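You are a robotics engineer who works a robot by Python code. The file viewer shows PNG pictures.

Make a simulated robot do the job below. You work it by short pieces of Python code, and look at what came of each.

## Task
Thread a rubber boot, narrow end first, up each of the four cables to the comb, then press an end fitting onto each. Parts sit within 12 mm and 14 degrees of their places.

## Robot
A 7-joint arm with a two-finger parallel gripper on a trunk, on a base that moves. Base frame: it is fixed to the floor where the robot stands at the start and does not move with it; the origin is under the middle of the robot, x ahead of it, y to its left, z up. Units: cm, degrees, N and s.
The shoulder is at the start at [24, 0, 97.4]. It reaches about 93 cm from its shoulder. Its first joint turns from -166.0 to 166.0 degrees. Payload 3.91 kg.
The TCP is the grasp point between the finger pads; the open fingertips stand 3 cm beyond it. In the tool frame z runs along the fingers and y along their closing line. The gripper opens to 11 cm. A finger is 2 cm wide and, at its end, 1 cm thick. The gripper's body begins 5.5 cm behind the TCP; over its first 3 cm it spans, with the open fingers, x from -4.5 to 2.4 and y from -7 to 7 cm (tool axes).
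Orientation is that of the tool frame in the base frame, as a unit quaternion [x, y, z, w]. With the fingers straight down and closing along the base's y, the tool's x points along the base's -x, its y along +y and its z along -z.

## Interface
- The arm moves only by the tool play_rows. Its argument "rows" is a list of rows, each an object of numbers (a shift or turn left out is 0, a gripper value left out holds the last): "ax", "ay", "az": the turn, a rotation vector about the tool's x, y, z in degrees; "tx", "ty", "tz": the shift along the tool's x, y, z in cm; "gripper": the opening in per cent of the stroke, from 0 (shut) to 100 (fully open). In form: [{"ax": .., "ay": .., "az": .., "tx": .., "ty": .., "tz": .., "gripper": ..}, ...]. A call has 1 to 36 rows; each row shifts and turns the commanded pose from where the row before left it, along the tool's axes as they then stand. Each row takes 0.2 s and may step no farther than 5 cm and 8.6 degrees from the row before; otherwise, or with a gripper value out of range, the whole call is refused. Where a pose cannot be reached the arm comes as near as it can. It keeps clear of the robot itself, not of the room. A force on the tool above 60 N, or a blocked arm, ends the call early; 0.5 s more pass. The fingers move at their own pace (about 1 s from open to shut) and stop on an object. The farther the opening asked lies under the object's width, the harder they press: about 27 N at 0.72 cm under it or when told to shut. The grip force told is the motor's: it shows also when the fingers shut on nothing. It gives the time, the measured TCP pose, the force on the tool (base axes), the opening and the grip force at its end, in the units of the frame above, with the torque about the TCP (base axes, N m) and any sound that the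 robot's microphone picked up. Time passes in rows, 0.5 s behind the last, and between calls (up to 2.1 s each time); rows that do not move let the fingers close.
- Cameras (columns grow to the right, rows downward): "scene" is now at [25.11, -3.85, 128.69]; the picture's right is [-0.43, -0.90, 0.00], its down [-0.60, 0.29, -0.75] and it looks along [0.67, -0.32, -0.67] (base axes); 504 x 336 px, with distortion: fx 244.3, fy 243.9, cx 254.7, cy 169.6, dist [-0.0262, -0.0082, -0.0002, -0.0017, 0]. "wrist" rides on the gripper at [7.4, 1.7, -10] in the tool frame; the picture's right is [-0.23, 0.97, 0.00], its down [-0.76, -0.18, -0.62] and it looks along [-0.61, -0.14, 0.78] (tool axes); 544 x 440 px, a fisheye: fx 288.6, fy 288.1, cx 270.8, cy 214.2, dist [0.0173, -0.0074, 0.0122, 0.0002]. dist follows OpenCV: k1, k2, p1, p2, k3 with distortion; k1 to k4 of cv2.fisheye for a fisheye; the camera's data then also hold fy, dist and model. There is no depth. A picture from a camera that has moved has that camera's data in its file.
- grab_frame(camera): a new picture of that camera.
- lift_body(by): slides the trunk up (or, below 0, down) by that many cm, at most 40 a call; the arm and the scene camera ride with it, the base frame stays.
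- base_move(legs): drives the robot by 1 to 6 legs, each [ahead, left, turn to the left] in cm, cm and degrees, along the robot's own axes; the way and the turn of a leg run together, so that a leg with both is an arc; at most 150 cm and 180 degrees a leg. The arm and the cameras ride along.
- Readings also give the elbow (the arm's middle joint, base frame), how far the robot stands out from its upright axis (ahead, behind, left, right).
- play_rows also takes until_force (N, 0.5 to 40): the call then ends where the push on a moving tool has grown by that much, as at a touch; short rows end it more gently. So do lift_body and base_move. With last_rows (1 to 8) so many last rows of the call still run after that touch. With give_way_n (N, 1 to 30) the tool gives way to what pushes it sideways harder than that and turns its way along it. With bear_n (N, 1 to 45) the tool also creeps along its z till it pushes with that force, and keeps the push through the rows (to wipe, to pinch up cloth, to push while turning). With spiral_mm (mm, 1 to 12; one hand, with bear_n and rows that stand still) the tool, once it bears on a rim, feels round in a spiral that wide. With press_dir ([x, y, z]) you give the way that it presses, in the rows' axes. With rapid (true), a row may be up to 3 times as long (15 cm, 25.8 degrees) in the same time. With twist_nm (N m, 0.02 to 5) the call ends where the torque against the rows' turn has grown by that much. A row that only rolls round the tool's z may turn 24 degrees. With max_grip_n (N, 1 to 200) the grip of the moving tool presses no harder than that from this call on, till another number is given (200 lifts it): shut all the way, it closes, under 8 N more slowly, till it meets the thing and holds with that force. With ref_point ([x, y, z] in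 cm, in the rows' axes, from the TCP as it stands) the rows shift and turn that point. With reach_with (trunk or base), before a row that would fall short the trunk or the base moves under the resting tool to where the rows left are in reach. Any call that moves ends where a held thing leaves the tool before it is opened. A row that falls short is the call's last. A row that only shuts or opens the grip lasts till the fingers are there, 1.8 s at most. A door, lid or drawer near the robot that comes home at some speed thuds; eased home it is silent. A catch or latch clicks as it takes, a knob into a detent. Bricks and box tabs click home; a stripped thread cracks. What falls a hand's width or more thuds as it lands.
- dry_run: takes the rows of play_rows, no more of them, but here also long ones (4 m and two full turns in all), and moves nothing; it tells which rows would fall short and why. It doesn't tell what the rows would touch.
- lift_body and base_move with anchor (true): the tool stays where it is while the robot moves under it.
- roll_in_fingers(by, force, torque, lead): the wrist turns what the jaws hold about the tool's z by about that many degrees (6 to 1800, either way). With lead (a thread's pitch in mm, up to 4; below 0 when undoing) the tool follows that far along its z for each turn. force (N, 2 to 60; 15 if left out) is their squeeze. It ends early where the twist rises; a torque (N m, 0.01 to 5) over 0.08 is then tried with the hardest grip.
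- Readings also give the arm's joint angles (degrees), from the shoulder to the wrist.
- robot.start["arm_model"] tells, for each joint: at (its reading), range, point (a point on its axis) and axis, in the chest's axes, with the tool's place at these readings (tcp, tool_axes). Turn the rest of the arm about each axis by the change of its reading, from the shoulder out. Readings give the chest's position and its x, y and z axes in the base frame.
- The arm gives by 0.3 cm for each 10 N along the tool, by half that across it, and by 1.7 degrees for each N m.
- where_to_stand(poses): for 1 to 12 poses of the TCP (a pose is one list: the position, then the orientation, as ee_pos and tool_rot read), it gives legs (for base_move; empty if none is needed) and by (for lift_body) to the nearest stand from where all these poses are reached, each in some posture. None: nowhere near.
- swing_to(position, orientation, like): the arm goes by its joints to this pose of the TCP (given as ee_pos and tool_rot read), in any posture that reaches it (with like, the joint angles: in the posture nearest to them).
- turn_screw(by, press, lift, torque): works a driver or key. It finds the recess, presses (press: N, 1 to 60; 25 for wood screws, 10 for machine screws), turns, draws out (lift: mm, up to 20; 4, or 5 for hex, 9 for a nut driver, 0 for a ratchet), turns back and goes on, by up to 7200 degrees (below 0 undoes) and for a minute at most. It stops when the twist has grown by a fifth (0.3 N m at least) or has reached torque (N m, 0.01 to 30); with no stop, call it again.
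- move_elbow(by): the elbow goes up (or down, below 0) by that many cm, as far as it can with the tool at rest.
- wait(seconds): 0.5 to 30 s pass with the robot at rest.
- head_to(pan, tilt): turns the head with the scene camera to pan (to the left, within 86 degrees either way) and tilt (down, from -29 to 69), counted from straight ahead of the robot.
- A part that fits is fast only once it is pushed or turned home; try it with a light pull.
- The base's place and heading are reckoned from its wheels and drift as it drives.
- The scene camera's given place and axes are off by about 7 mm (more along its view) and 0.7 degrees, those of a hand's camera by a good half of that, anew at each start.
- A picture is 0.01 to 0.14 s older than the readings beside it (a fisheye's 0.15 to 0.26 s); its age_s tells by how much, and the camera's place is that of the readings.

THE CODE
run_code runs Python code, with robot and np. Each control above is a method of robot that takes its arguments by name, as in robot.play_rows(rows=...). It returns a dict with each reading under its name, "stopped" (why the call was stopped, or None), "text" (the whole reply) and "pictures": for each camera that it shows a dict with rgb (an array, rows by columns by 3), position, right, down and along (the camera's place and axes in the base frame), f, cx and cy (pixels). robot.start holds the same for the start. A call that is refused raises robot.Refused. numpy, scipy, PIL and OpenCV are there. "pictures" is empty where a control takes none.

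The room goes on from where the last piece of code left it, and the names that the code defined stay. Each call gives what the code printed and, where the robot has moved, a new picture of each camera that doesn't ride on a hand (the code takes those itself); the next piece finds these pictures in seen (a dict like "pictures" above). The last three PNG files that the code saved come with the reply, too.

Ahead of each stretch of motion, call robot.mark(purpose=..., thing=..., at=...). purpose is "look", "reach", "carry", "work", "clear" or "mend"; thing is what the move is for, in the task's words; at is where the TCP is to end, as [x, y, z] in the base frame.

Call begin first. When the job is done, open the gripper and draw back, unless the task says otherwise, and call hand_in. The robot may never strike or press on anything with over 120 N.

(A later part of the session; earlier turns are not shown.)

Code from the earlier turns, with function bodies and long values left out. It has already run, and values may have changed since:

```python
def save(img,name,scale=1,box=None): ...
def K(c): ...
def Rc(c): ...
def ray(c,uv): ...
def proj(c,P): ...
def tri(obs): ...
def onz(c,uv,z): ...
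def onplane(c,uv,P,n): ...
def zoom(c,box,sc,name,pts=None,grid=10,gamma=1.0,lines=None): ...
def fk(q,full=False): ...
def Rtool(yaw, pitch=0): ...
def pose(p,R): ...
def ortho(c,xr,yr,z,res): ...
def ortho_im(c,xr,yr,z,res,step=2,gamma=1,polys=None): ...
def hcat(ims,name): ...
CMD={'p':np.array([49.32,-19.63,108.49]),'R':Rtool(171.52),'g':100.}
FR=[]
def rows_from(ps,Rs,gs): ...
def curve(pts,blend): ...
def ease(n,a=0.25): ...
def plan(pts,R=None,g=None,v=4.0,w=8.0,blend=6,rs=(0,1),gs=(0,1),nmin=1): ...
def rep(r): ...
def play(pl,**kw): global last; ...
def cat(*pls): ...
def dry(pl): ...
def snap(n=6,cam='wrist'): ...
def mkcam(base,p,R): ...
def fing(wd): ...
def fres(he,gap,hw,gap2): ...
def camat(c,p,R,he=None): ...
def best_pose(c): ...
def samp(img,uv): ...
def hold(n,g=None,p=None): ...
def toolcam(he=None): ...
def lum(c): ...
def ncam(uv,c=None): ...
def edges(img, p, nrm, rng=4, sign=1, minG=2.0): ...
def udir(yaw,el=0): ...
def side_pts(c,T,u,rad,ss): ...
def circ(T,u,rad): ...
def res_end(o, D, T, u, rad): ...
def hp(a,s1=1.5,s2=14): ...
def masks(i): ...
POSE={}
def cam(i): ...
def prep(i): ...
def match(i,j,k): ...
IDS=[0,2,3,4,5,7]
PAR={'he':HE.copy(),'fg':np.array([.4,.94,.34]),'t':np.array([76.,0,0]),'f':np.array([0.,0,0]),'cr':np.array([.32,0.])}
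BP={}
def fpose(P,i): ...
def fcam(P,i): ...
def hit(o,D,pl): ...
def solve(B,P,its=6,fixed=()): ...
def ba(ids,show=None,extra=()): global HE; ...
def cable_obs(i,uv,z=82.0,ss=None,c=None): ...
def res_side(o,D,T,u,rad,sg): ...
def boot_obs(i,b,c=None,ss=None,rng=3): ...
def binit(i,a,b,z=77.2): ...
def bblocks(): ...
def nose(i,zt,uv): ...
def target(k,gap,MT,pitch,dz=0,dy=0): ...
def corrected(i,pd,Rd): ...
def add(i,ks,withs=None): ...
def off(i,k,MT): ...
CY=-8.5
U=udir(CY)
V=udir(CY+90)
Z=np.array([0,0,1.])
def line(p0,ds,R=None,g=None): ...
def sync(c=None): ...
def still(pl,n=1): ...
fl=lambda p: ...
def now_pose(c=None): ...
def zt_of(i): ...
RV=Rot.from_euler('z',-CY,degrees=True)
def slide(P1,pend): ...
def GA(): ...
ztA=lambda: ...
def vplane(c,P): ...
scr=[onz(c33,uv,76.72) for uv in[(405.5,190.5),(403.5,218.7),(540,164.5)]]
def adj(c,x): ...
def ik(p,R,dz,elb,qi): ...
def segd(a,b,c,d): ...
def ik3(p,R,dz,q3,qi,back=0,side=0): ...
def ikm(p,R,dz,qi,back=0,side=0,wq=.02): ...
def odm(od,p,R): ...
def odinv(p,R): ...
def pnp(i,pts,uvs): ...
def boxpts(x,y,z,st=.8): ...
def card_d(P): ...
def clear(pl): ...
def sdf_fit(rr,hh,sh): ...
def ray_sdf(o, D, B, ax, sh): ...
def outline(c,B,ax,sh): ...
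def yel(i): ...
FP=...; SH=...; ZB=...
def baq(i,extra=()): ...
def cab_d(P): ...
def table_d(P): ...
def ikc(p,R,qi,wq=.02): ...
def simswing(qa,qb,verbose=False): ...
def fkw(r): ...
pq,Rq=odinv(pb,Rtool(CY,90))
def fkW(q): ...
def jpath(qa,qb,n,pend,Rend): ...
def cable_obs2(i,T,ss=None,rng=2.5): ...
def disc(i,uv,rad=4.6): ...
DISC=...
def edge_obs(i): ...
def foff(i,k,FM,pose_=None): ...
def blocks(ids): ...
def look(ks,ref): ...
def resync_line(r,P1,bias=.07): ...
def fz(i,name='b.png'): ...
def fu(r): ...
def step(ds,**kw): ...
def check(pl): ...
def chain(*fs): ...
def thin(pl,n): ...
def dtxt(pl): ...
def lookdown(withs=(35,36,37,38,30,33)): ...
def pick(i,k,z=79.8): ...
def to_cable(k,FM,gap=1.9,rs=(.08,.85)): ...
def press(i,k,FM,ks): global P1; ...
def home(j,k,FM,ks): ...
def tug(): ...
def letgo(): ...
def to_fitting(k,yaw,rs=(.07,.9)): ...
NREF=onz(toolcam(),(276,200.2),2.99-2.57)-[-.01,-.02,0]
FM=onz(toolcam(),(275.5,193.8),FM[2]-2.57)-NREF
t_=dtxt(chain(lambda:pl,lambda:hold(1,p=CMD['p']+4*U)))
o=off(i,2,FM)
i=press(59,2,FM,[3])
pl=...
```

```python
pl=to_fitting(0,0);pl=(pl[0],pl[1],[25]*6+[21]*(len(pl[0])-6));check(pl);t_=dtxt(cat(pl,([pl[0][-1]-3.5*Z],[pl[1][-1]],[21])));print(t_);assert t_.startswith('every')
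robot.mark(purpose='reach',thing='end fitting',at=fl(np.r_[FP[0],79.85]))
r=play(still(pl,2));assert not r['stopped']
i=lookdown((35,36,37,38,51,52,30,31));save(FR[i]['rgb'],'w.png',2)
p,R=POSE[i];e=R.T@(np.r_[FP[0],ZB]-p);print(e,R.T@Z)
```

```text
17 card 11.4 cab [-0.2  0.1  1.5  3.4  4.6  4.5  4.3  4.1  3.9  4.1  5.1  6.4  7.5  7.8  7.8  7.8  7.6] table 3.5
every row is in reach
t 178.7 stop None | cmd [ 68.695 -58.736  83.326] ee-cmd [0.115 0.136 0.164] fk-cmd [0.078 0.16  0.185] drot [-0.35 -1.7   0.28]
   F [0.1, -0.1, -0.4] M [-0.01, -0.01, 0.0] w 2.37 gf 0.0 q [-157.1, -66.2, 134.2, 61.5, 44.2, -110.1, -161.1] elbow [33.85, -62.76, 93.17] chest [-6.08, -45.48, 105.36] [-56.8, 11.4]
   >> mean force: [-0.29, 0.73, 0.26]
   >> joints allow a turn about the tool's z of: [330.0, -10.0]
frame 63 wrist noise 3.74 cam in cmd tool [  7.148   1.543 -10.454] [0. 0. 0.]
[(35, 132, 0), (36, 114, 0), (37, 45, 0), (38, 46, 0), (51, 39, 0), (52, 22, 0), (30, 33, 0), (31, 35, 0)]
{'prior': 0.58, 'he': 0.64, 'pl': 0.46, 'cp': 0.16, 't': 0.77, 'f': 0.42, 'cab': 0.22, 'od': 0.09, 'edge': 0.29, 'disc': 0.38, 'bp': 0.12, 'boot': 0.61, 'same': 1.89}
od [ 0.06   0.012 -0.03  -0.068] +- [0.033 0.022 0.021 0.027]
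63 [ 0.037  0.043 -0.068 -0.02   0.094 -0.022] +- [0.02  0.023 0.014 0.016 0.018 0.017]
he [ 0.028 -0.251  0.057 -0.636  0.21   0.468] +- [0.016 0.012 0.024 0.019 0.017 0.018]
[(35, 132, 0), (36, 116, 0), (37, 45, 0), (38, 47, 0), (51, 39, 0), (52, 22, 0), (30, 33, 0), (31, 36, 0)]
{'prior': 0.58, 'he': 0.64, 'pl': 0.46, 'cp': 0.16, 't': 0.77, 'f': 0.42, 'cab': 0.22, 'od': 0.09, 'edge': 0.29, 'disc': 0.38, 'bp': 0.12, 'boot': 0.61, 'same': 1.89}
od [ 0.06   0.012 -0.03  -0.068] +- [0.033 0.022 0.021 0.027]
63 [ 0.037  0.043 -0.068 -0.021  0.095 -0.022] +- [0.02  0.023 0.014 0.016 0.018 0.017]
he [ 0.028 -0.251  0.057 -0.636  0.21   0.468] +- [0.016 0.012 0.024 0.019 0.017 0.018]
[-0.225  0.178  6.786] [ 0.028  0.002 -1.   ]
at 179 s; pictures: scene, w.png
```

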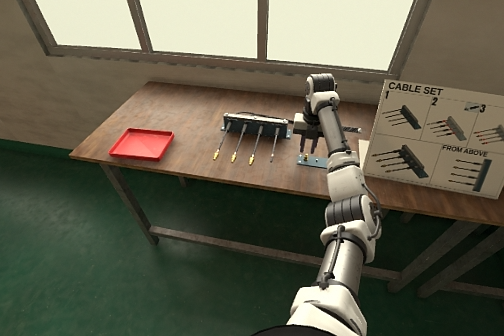

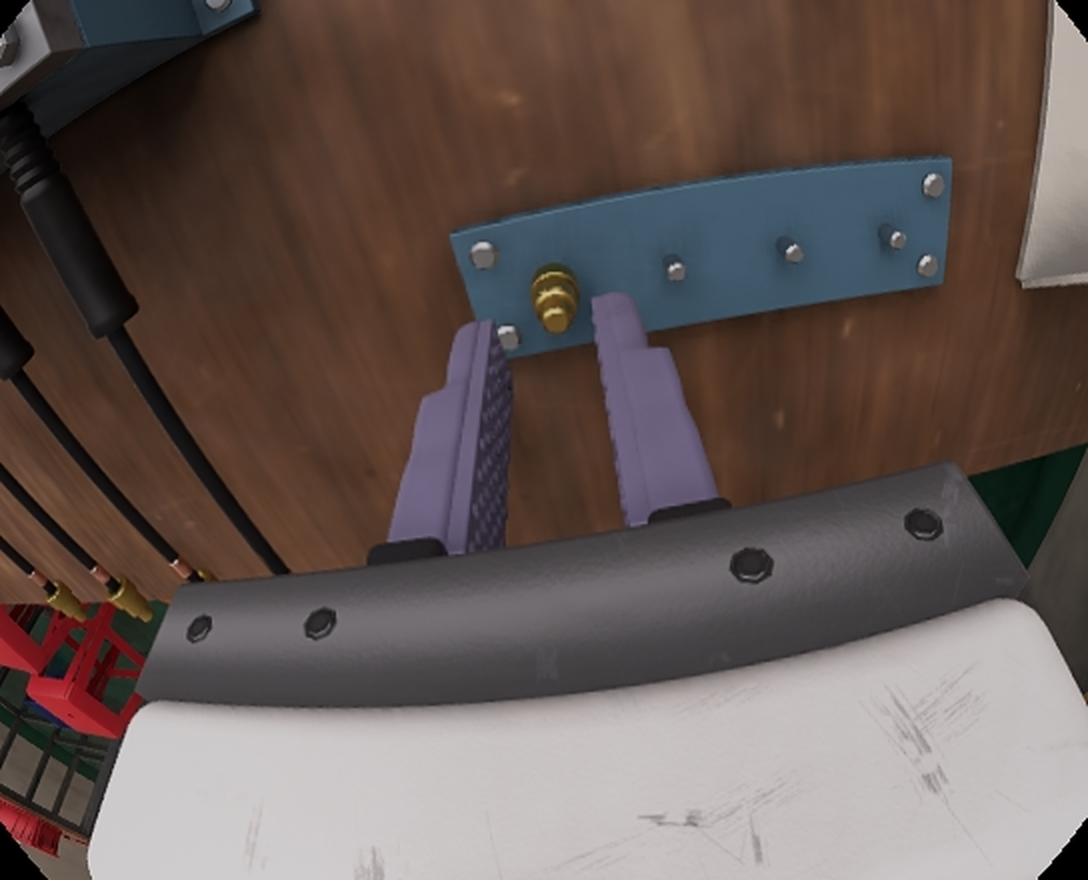

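```python
p,R=POSE[63];G=np.r_[FP[0],80.7];Gc=CMD['p']+(G-p)*[.6,.6,1]
r=play(still(plan([Gc],v=1.0),2))
i=lookdown((35,36,63));p,R=POSE[i];e=R.T@(np.r_[FP[0],ZB]-p);print(e,R.T@Z);assert np.hypot(*e[:2])<.4
G=np.r_[FP[0],ZB]-R@np.array([0,0,3.22]);Gc=CMD['p']+(G-p)*[.85,.85,1]
r=play(plan([Gc],v=.4),until_force=4);assert not r['stopped'] and abs(r['force'][2])<2.5
r=play(hold(4,0))
j=lookdown((35,36,63,i));p,R=POSE[j];FM=R.T@(np.r_[FP[0],ZB]-p);FA=R.T@Z;print('FM',FM,FA)
zoom(FR[j],(225,130,325,230),9,'a.png',gamma=.7,pts=outline(toolcam(),FM,FA,SH)[0][::3])
pl=to_cable(3,FM);check(pl);print(dtxt(chain(lambda:pl,lambda:hold(1,p=CMD['p']+4*U))))
```

```text
t 180.0 stop None | cmd [ 68.656 -58.847  80.574] ee-cmd [0.124 0.187 0.086] fk-cmd [0.19  0.131 0.14 ] drot [-0.35 -1.7   0.28]
   F [-0.4, -0.7, -0.9] M [0.04, -0.01, 0.02] w 2.37 gf 0.1 q [-154.6, -66.5, 127.1, 60.9, 49.1, -105.2, -159.4] elbow [33.31, -63.8, 92.81] chest [-6.17, -45.38, 105.37] [-56.8, 11.4]
   >> mean force: [0.56, 0.05, -0.35]
   >> joints allow a turn about the tool's z of: [330.0, -10.0]
frame 64 wrist noise 3.71 cam in cmd tool [  7.175   1.599 -10.256] [0. 0. 0.]
[(35, 106, 0), (36, 71, 0), (63, 141, 0)]
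{'prior': 0.57, 'he': 0.6, 'pl': 0.46, 'cp': 0.16, 't': 0.77, 'f': 0.42, 'cab': 0.22, 'od': 0.09, 'edge': 0.29, 'disc': 0.38, 'bp': 0.12, 'boot': 0.61, 'same': 1.89}
od [ 0.054  0.017 -0.031 -0.063] +- [0.031 0.022 0.021 0.026]
64 [ 0.019  0.088 -0.032  0.012  0.064  0.006] +- [0.02  0.023 0.014 0.016 0.018 0.018]
he [ 0.026 -0.254  0.061 -0.636  0.213  0.468] +- [0.015 0.011 0.022 0.019 0.017 0.018]
[(35, 106, 0), (36, 71, 0), (63, 142, 0)]
{'prior': 0.57, 'he': 0.6, 'pl': 0.46, 'cp': 0.16, 't': 0.77, 'f': 0.42, 'cab': 0.22, 'od': 0.09, 'edge': 0.29, 'disc': 0.38, 'bp': 0.12, 'boot': 0.61, 'same': 1.89}
od [ 0.054  0.017 -0.031 -0.063] +- [0.031 0.022 0.021 0.026]
64 [ 0.019  0.088 -0.032  0.012  0.064  0.007] +- [0.02  0.023 0.014 0.016 0.018 0.018]
he [ 0.026 -0.254  0.061 -0.636  0.213  0.468] +- [0.015 0.011 0.022 0.019 0.017 0.018]
[-0.173  0.106  3.976] [ 0.029  0.002 -1.   ]
t 180.8 stop None | cmd [ 68.516 -58.919  79.814] ee-cmd [0.284 0.059 0.026] fk-cmd [0.31  0.127 0.001] drot [-0.35 -1.7   0.28]
   F [-0.4, -0.3, 0.2] M [0.02, -0.02, 0.01] w 2.37 gf 0.2 q [-154.5, -66.0, 126.6, 60.5, 49.0, -104.4, -159.7] elbow [33.27, -63.92, 92.84] chest [-6.16, -45.38, 105.37] [-56.8, 11.4]
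   >> joints allow a turn about the tool's z of: [340.0, -10.0]
t 182.2 stop None | cmd [ 68.516 -58.919  79.814] ee-cmd [0.294 0.089 0.026] fk-cmd [0.324 0.114 0.044] drot [-0.35 -1.7   0.28]
   F [1.2, 0.8, -0.4] M [0.0, -0.02, 0.0] w 1.39 gf 26.8 q [-154.5, -66.0, 126.7, 60.5, 49.0, -104.4, -159.7] elbow [33.27, -63.92, 92.84] chest [-6.16, -45.37, 105.37] [-56.8, 11.4]
   >> mean force: [-0.03, 0.22, -0.1]
   >> joints allow a turn about the tool's z of: [340.0, -10.0]
frame 65 wrist noise 4.76 cam in cmd tool [  7.364   1.711 -10.166] [0. 0. 0.]
[(35, 88, 0), (36, 57, 0), (63, 121, 0), (64, 129, 0)]
{'prior': 0.58, 'he': 0.59, 'pl': 0.46, 'cp': 0.16, 't': 0.77, 'f': 0.42, 'cab': 0.22, 'od': 0.09, 'edge': 0.29, 'disc': 0.38, 'bp': 0.12, 'boot': 0.61, 'same': 1.88}
od [ 0.057  0.02  -0.028 -0.06 ] +- [0.03  0.022 0.02  0.025]
65 [ 0.056  0.075  0.009  0.01   0.016 -0.026] +- [0.02  0.023 0.014 0.016 0.018 0.018]
he [ 0.026 -0.255  0.06  -0.637  0.215  0.467] +- [0.014 0.011 0.022 0.019 0.017 0.018]
[(35, 88, 0), (36, 57, 0), (63, 121, 0), (64, 130, 0)]
{'prior': 0.58, 'he': 0.59, 'pl': 0.46, 'cp': 0.16, 't': 0.77, 'f': 0.42, 'cab': 0.22, 'od': 0.09, 'edge': 0.29, 'disc': 0.38, 'bp': 0.12, 'boot': 0.61, 'same': 1.88}
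od [ 0.057  0.02  -0.028 -0.06 ] +- [0.03  0.022 0.02  0.025]
65 [ 0.057  0.075  0.009  0.011  0.016 -0.025] +- [0.02  0.023 0.014 0.016 0.018 0.018]
he [ 0.026 -0.255  0.06  -0.637  0.215  0.467] +- [0.014 0.011 0.022 0.019 0.017 0.018]
FM [-0.222 -0.035  3.17 ] [ 0.03   0.001 -1.   ]
19 card 11.0 cab [5.4 6.1 7.2 8.  8.  7.9 7.3 6.3 5.4 4.7 4.2 4.3 5.2 6.  5.4 4.2 3.2 2.3 1.8] table 1.2
every row is in reach
at 182 s; pictures: scene, a.png
```

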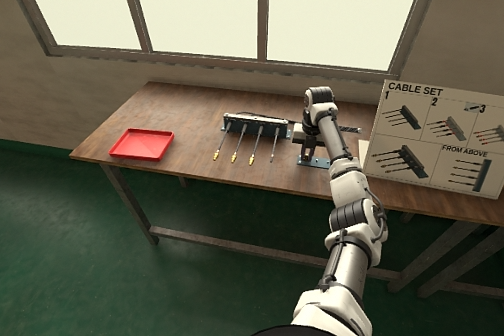

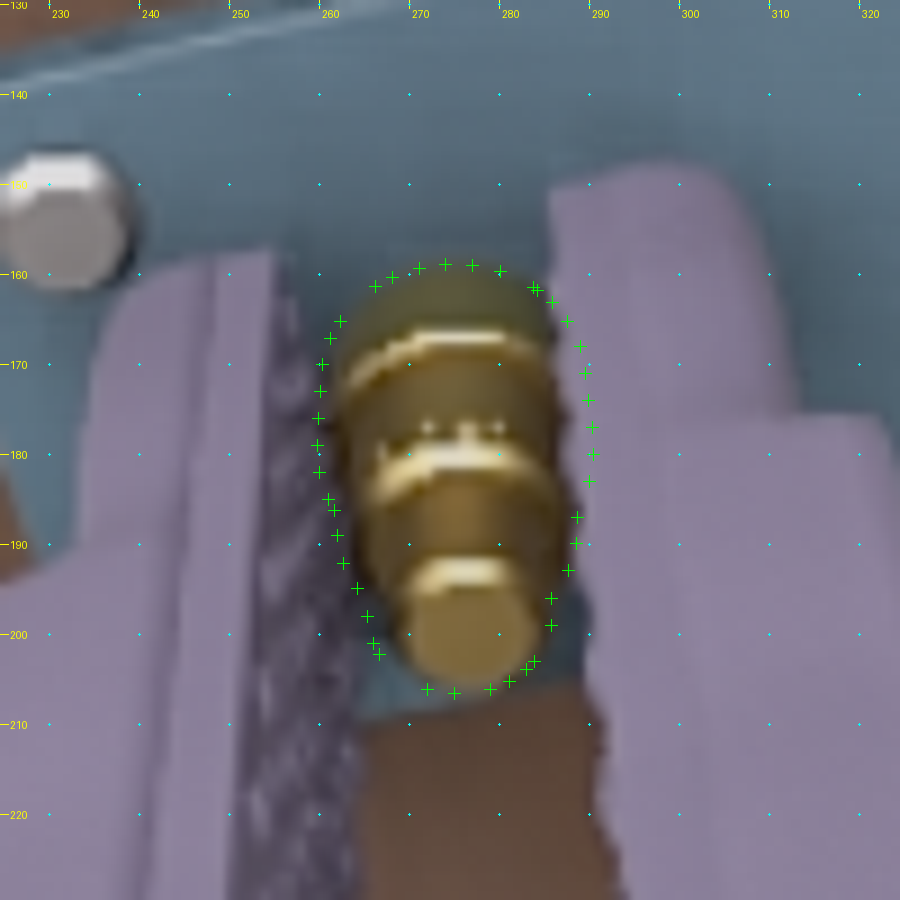

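```python
FM[1]=-.02
Rq0=Rq.copy();Rq=odinv(np.zeros(3),Rtool(CY+.5,91))[1]
pl=to_cable(3,FM,2.2);check(pl);t_=dtxt(chain(lambda:pl,lambda:hold(1,p=CMD['p']+4*U)));print(t_);assert t_.startswith('every')
robot.mark(purpose='carry',thing='end fitting',at=fl(pl[0][-1]))
r=play(still(pl,2))
i=look([3],59);o=off(i,3,FM);print('off',o,'axis',RV.apply(-POSE[i][1]@FA))
print([(b[0],b[2](PAR).round(1)) for b in blocks(IDS) if i in b[1] and b[0][0] in('disc','prior')])
save(FR[i]['rgb'],'w.png',2);zoom(FR[i],(225,115,325,215),9,'b.png',gamma=.7,pts=np.vstack([outline(toolcam(),FM,FA,SH)[0][::4],DISC[(i,3)]]))
```

```text
19 card 11.0 cab [5.4 6.1 7.2 8.  8.  7.9 7.3 6.3 5.4 4.6 4.2 4.4 5.3 6.2 5.7 4.5 3.5 2.6 2.1] table 1.2
every row is in reach
t 186.6 stop None | cmd [ 56.128 -45.761  82.178] ee-cmd [ 0.172  0.091 -0.538] fk-cmd [ 0.095  0.092 -0.514] drot [-0.2  -1.5  -0.01]
   F [0.6, -0.2, -0.8] M [0.0, -0.01, -0.01] w 1.39 gf 26.8 q [-91.5, -22.8, 61.6, 122.8, -48.7, -41.7, -118.0] elbow [5.18, -59.69, 71.48] chest [-6.11, -45.47, 105.3] [-56.8, 11.4]
   >> mean force: [0.42, 0.12, -0.38]
   >> joints allow a turn about the tool's z of: [320.0, -90.0]
frame 66 wrist noise 5.18 cam in cmd tool [  6.588   1.685 -10.019] [0. 0. 0.]
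[(59, 19, 0), (12, 0, 0), (18, 0, 0), (25, 8, 0), (30, 18, 0), (35, 16, 0)]
{'prior': 0.57, 'he': 0.62, 'pl': 0.46, 'cp': 0.14, 't': 0.77, 'f': 0.42, 'cab': 0.22, 'od': 0.08, 'edge': 0.3, 'disc': 0.4, 'bp': 0.12, 'boot': 0.61, 'same': 1.88}
od [ 0.053  0.021 -0.026 -0.059] +- [0.029 0.022 0.02  0.025]
66 [ 0.055  0.048  0.067  0.021  0.108 -0.024] +- [0.034 0.021 0.022 0.027 0.044 0.038]
he [ 0.025 -0.255  0.064 -0.638  0.213  0.469] +- [0.014 0.011 0.021 0.019 0.017 0.017]
off [ 2.079 -0.109  0.345] axis [1.    0.011 0.013]
[(('prior', 66), array([-0. ,  0.4,  1.6,  0.3,  1.4,  0.4])), (('disc', 66, 3), array([-0.3, -0.8]))]
at 187 s; pictures: scene, w.png, b.png
```

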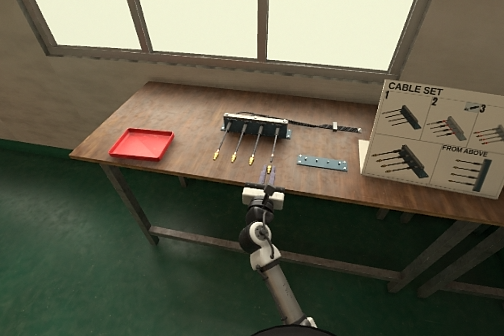

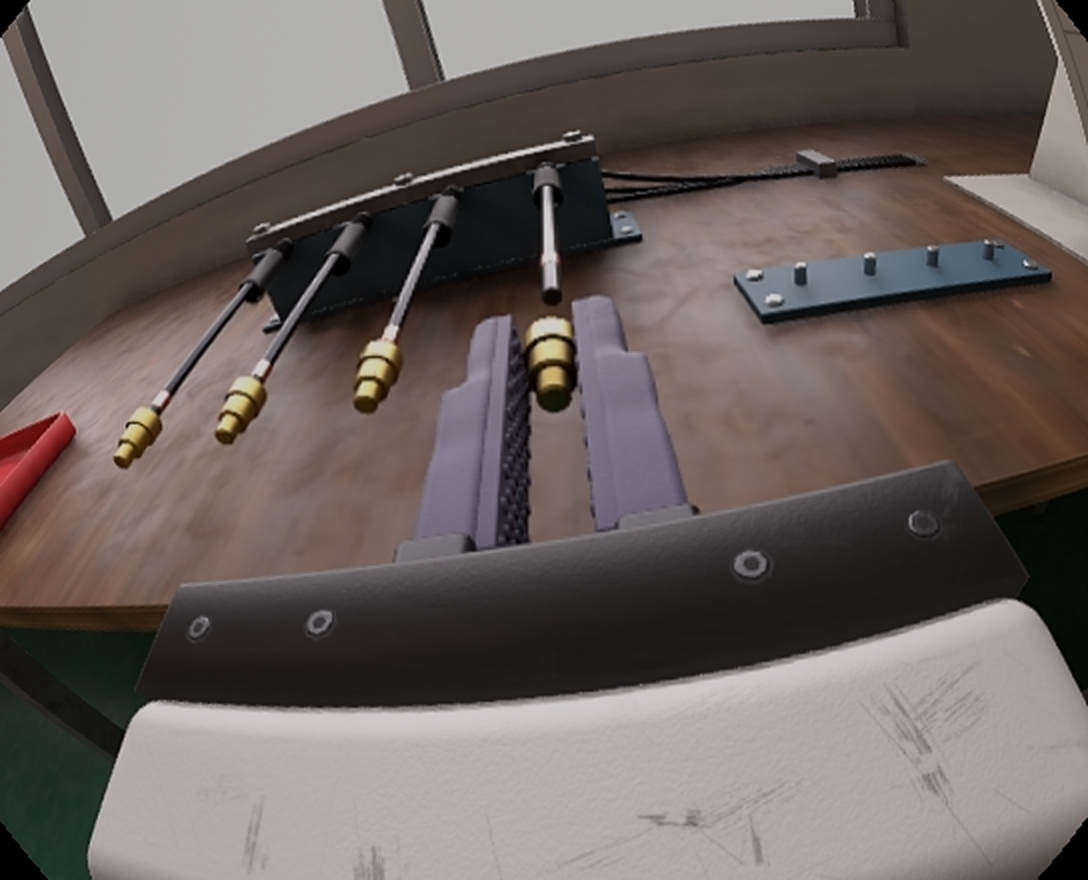

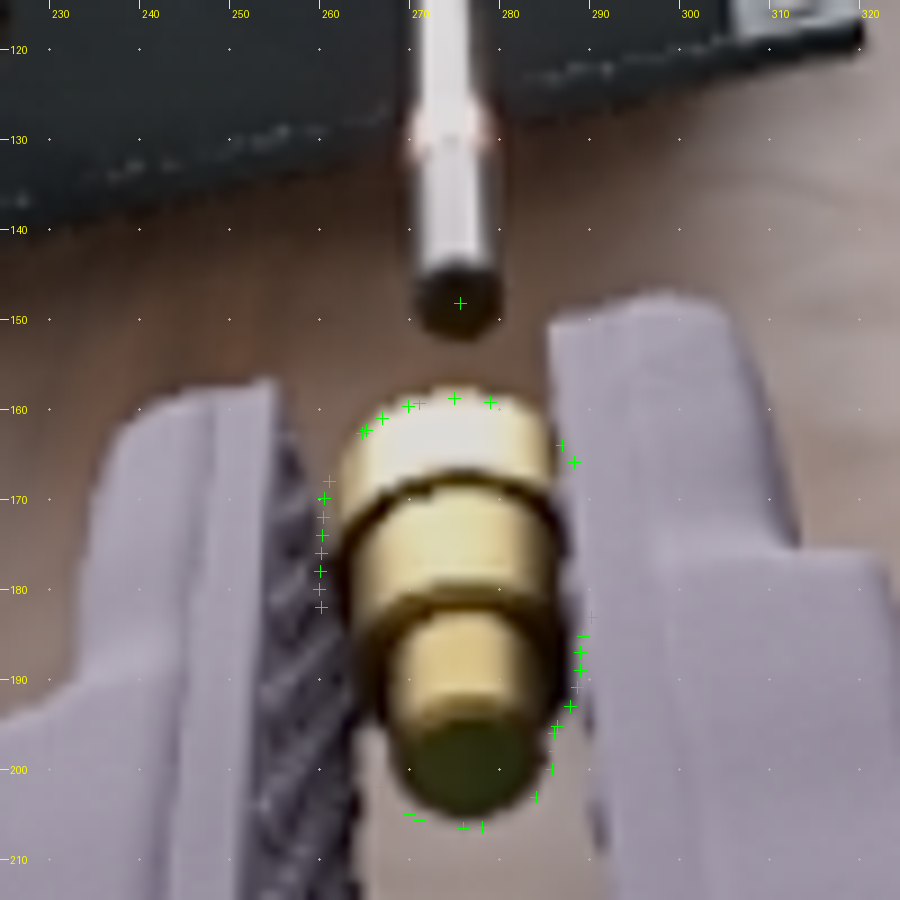

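```python
p,R=BP[66];CMD['p']=p.copy();CMD['R']=R.copy()
i=press(66,3,FM,[])
```

```text
cmd -0.35 fk -0.42 F [ 0.2  0.4 -0.7] now [-0.1  0.3  0.1] M [0.02, 0.02, 0.0] [] None
frame 67 wrist noise 4.54 cam in cmd tool [  7.626   1.679 -10.051] [0. 0. 0.]
[(66, 38, 1), (12, 0, 0), (18, 1, 0), (25, 6, 0), (30, 17, 0), (35, 17, 0)]
{'prior': 0.58, 'he': 0.62, 'pl': 0.46, 'cp': 0.14, 't': 0.77, 'f': 0.42, 'cab': 0.22, 'od': 0.08, 'edge': 0.3, 'disc': 0.39, 'bp': 0.12, 'boot': 0.61, 'same': 1.88}
od [ 0.052  0.023 -0.026 -0.059] +- [0.029 0.022 0.02  0.025]
67 [ 0.009  0.059 -0.012  0.068  0.139 -0.034] +- [0.034 0.021 0.022 0.027 0.048 0.036]
he [ 0.026 -0.255  0.063 -0.639  0.211  0.471] +- [0.014 0.011 0.021 0.019 0.017 0.017]
off [ 0.448 -0.099 -0.084]
cmd 1.20 fk 1.11 F [ 0.4 -0.7  0.1] now [ 0.4 -0.7  0.1] M [-0.02, 0.01, -0.01] [] None
cmd 1.82 fk 1.51 F [-13.2  -0.1   0.2] now [-14.   -0.4  -0.2] M [0.01, 0.0, 0.0] ['heard: snap'] None
frame 68 wrist noise 5.27 cam in cmd tool [  7.546   1.57  -10.315] [0. 0. 0.]
[(67, 36, 1), (12, 0, 0), (18, 2, 0), (25, 6, 0), (30, 15, 0), (35, 16, 0)]
{'prior': 0.59, 'he': 0.63, 'pl': 0.46, 'cp': 0.14, 't': 0.77, 'f': 0.42, 'cab': 0.22, 'od': 0.08, 'edge': 0.31, 'disc': 0.39, 'bp': 0.12, 'boot': 0.61, 'same': 1.88}
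od [ 0.051  0.024 -0.025 -0.059] +- [0.029 0.022 0.02  0.025]
68 [ 0.09   0.024 -0.001  0.05   0.045 -0.055] +- [0.033 0.021 0.021 0.025 0.049 0.035]
he [ 0.025 -0.255  0.066 -0.639  0.211  0.472] +- [0.014 0.011 0.021 0.019 0.016 0.017]
off [-1.594 -0.158  0.044]
at 191 s; pictures: scene, a.png, b.png
```

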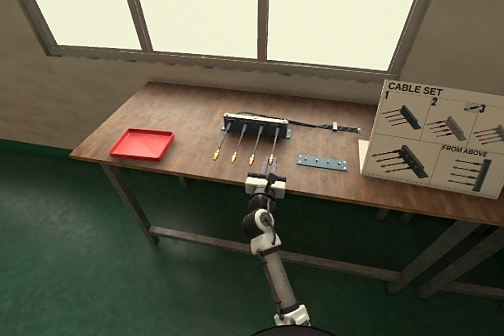

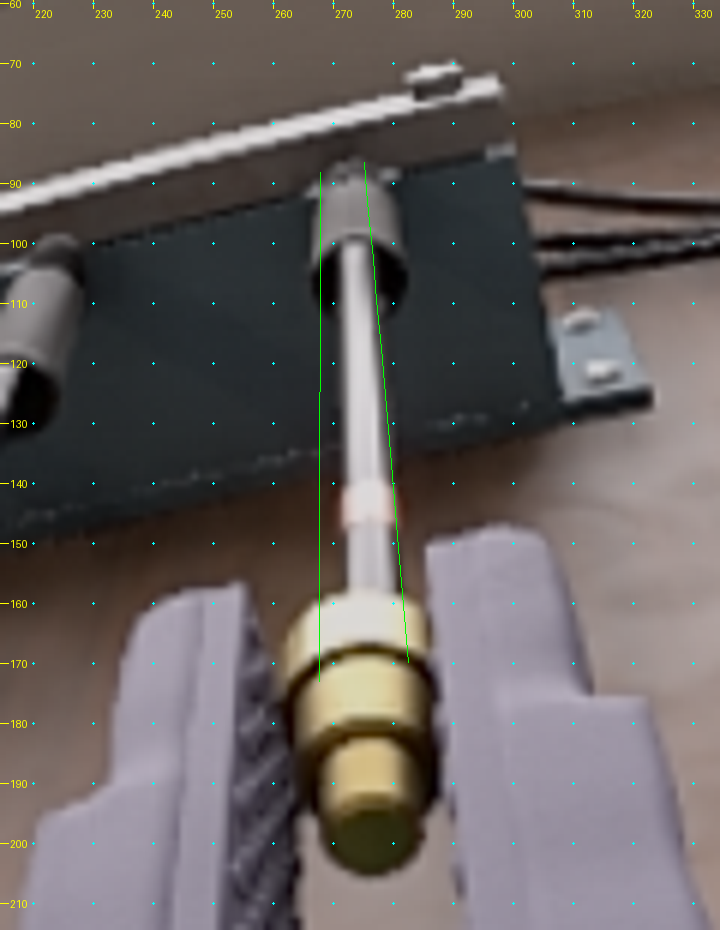

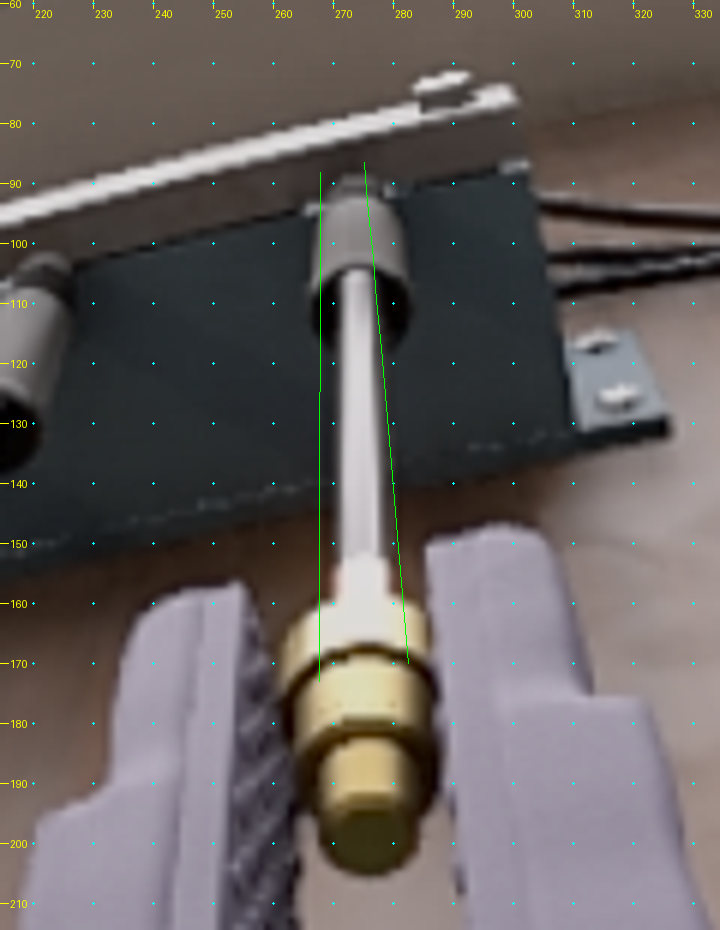

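```python
d=1.47;r,h=step([1.65,d,d,d])
while d>1.1 and fu(r)[0]<1.0 and not h:
    d-=float(np.clip(-fu(r)[0]/35,.045,.1));r,h=step([d]*3)
if not h and fu(r)[0]>=1.0: letgo()
```

```text
cmd 1.47 fk 1.47 F [-0.9  0.4  0.3] now [ 0.  -0.7 -0.7] M [-0.01, 0.01, 0.07] [] None
cmd 1.43 fk 1.49 F [0.6 0.5 0.1] now [ 0.6 -0.3 -0.1] M [-0.02, -0.04, 0.08] [] None
cmd 1.38 fk 1.46 F [4.  0.1 0.2] now [4.3 0.7 0. ] M [-0.02, -0.01, 0.01] [] None
t 194.2 stop None | cmd [ 59.76  -46.373  81.87 ] ee-cmd [-0.06  -0.047  0.1  ] fk-cmd [ 0.01 -0.03  0.05] drot [-0.02  0.03 -0.02]
   F [0.0, 0.3, -0.2] M [-0.02, 0.0, 0.02] w 2.77 gf 0.0 q [-100.3, -17.5, 75.0, 117.6, -44.6, -36.8, -124.3] elbow [7.52, -56.72, 70.67] chest [-6.24, -45.42, 105.3] [-56.8, 11.4]
   >> mean force: [2.12, 0.17, -0.09]
   >> joints allow a turn about the tool's z of: [320.0, -90.0]
frame 69 wrist noise 4.27 cam in cmd tool [ 7.3    1.839 -9.97 ] [0. 0. 0.]
at 194 s; pictures: scene, b.png
```

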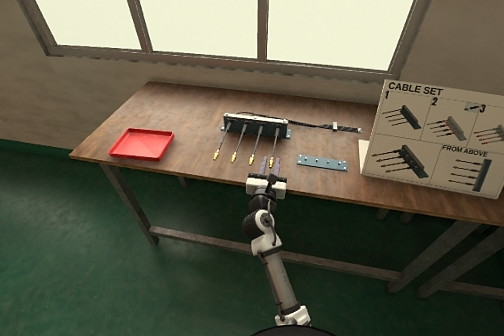

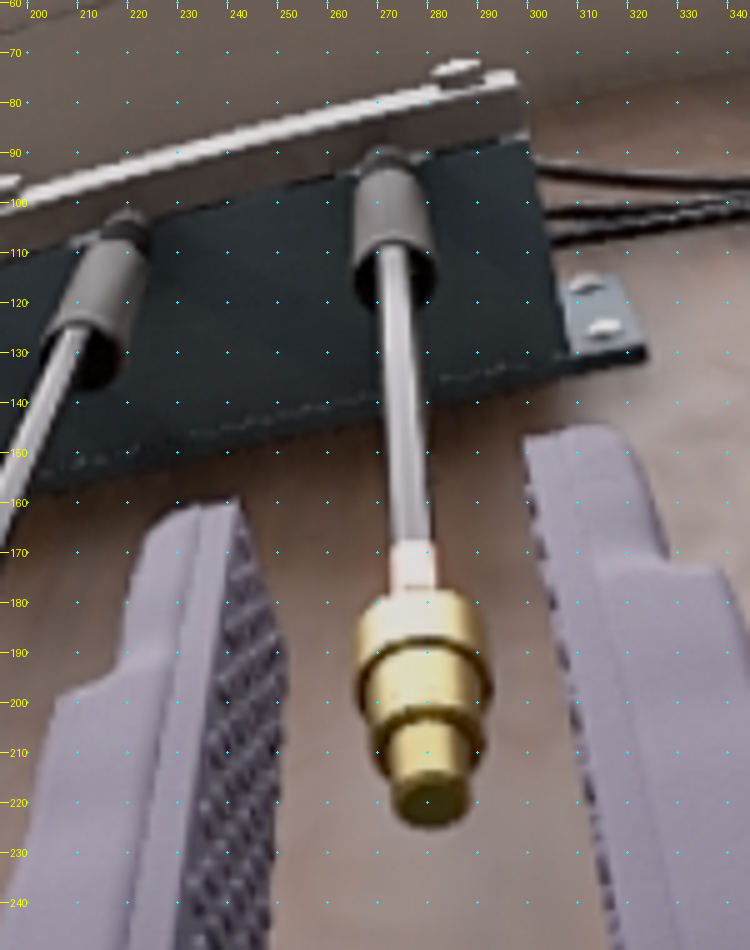

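```python
end=CMD['p']+14*Z-6*U+6*V
pl=plan([CMD['p']+4*Z-3*U,end],Rtool(CY,80),g=100,gs=(.3,.9),rs=(.2,1),v=3.5,blend=3)
t_=dtxt(pl);print(t_);assert t_.startswith('every')
robot.mark(purpose='clear',thing='end fitting',at=fl(end))
r=play(still(pl,2))
c=snap(16);i=len(FR)-1;PAR[i]=np.r_[PAR['od'][:3],0,0,PAR['od'][3]];POSE[i]=fpose(PAR,i);cf=cam(i)
save(c['rgb'],'w.png',2)
exp=np.array([PAR[('c',k+4)][:3]+d*U-dz*Z for k in range(4) for d,dz in((19.95,0),(13.35,.55),(-1,1.5))]);uv=proj(cf,exp)
box=(int(uv[:,0].min())-25,int(uv[:,1].min())-25,int(uv[:,0].max())+25,int(uv[:,1].max())+25)
zoom(c,box,6,'b.png',gamma=.6,pts=uv,grid=0)
S9=snap(10,'scene');zoom(S9,(195,105,305,180),11,'a.png',gamma=.7,grid=0)
```

```text
every row is in reach
t 196.0 stop None | cmd [ 54.713 -39.553  95.87 ] ee-cmd [-0.233 -0.017  0.17 ] fk-cmd [-0.164  0.043  0.202] drot [-0.    0.01  0.11]
   F [-0.5, -0.4, -0.4] M [0.02, 0.01, -0.01] w 10.99 gf 0.0 q [-143.6, -30.1, 108.2, 136.9, -22.6, -83.7, -140.8] elbow [19.14, -58.2, 74.62] chest [-6.24, -45.41, 105.33] [-56.8, 11.4]
   >> mean force: [-0.49, -0.46, 0.09]
   >> joints allow a turn about the tool's z of: [320.0, -60.0]
frame 70 wrist noise 4.79 cam in cmd tool [  7.39    1.763 -10.207] [0. 0. 0.]
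frame 71 scene noise 0.73 cam in cmd tool [ 31.378  12.985 -54.068] [0. 0. 0.]
at 196 s; pictures: scene, w.png, b.png, a.png
```

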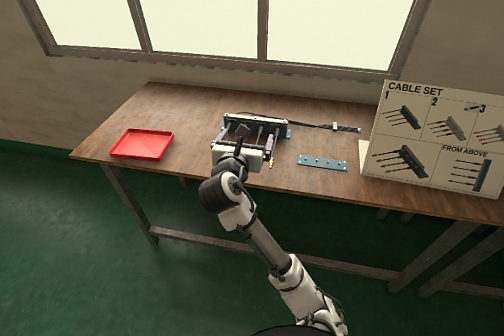

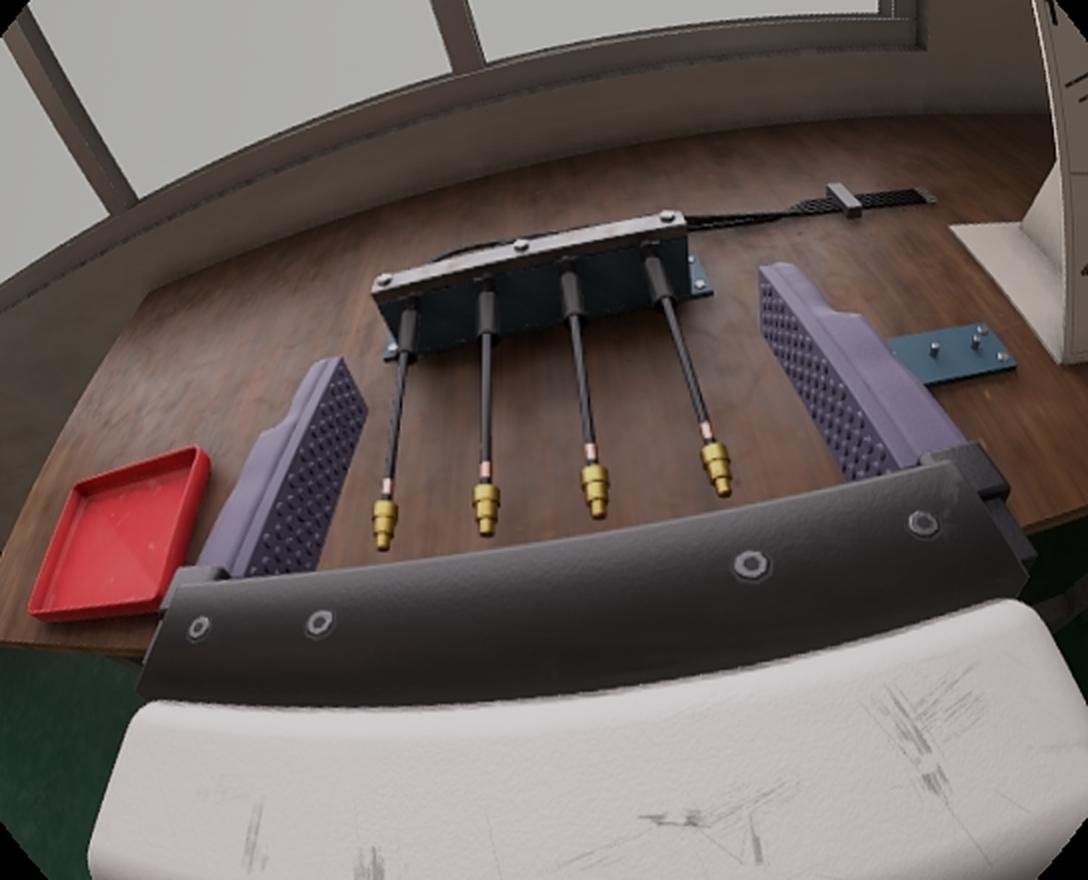

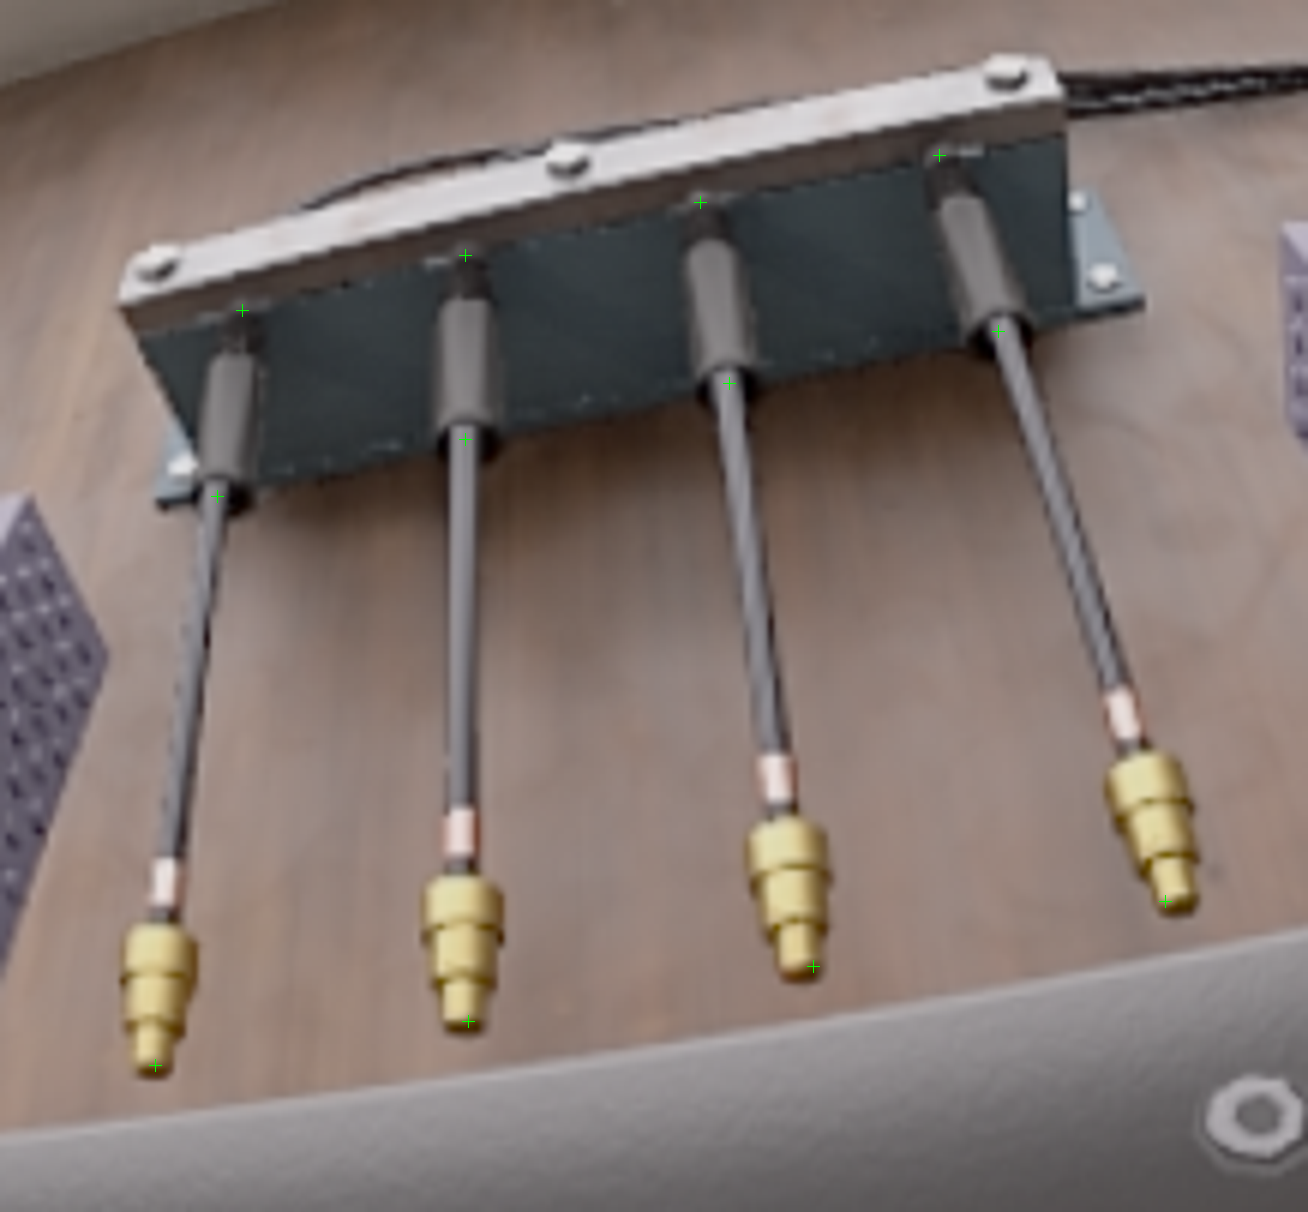

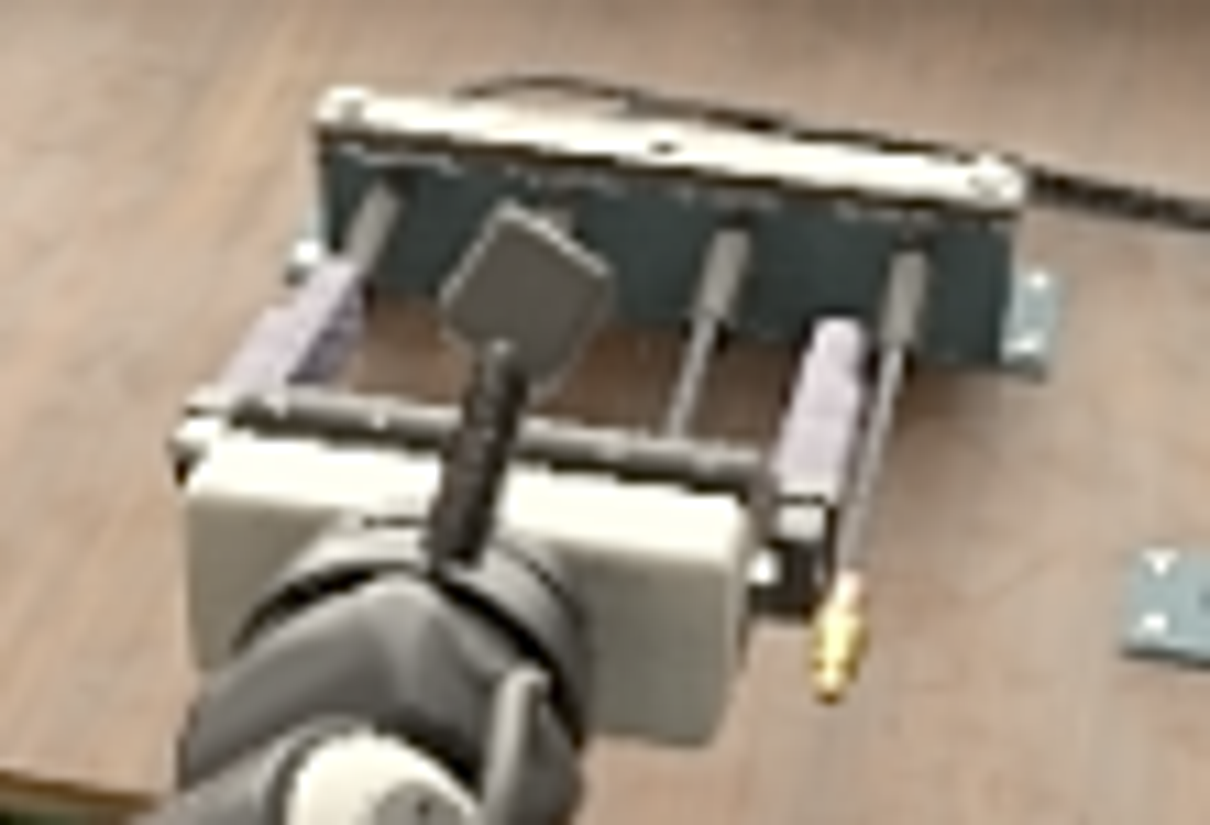

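Request:
hand_in()

```text
Handed in.
```

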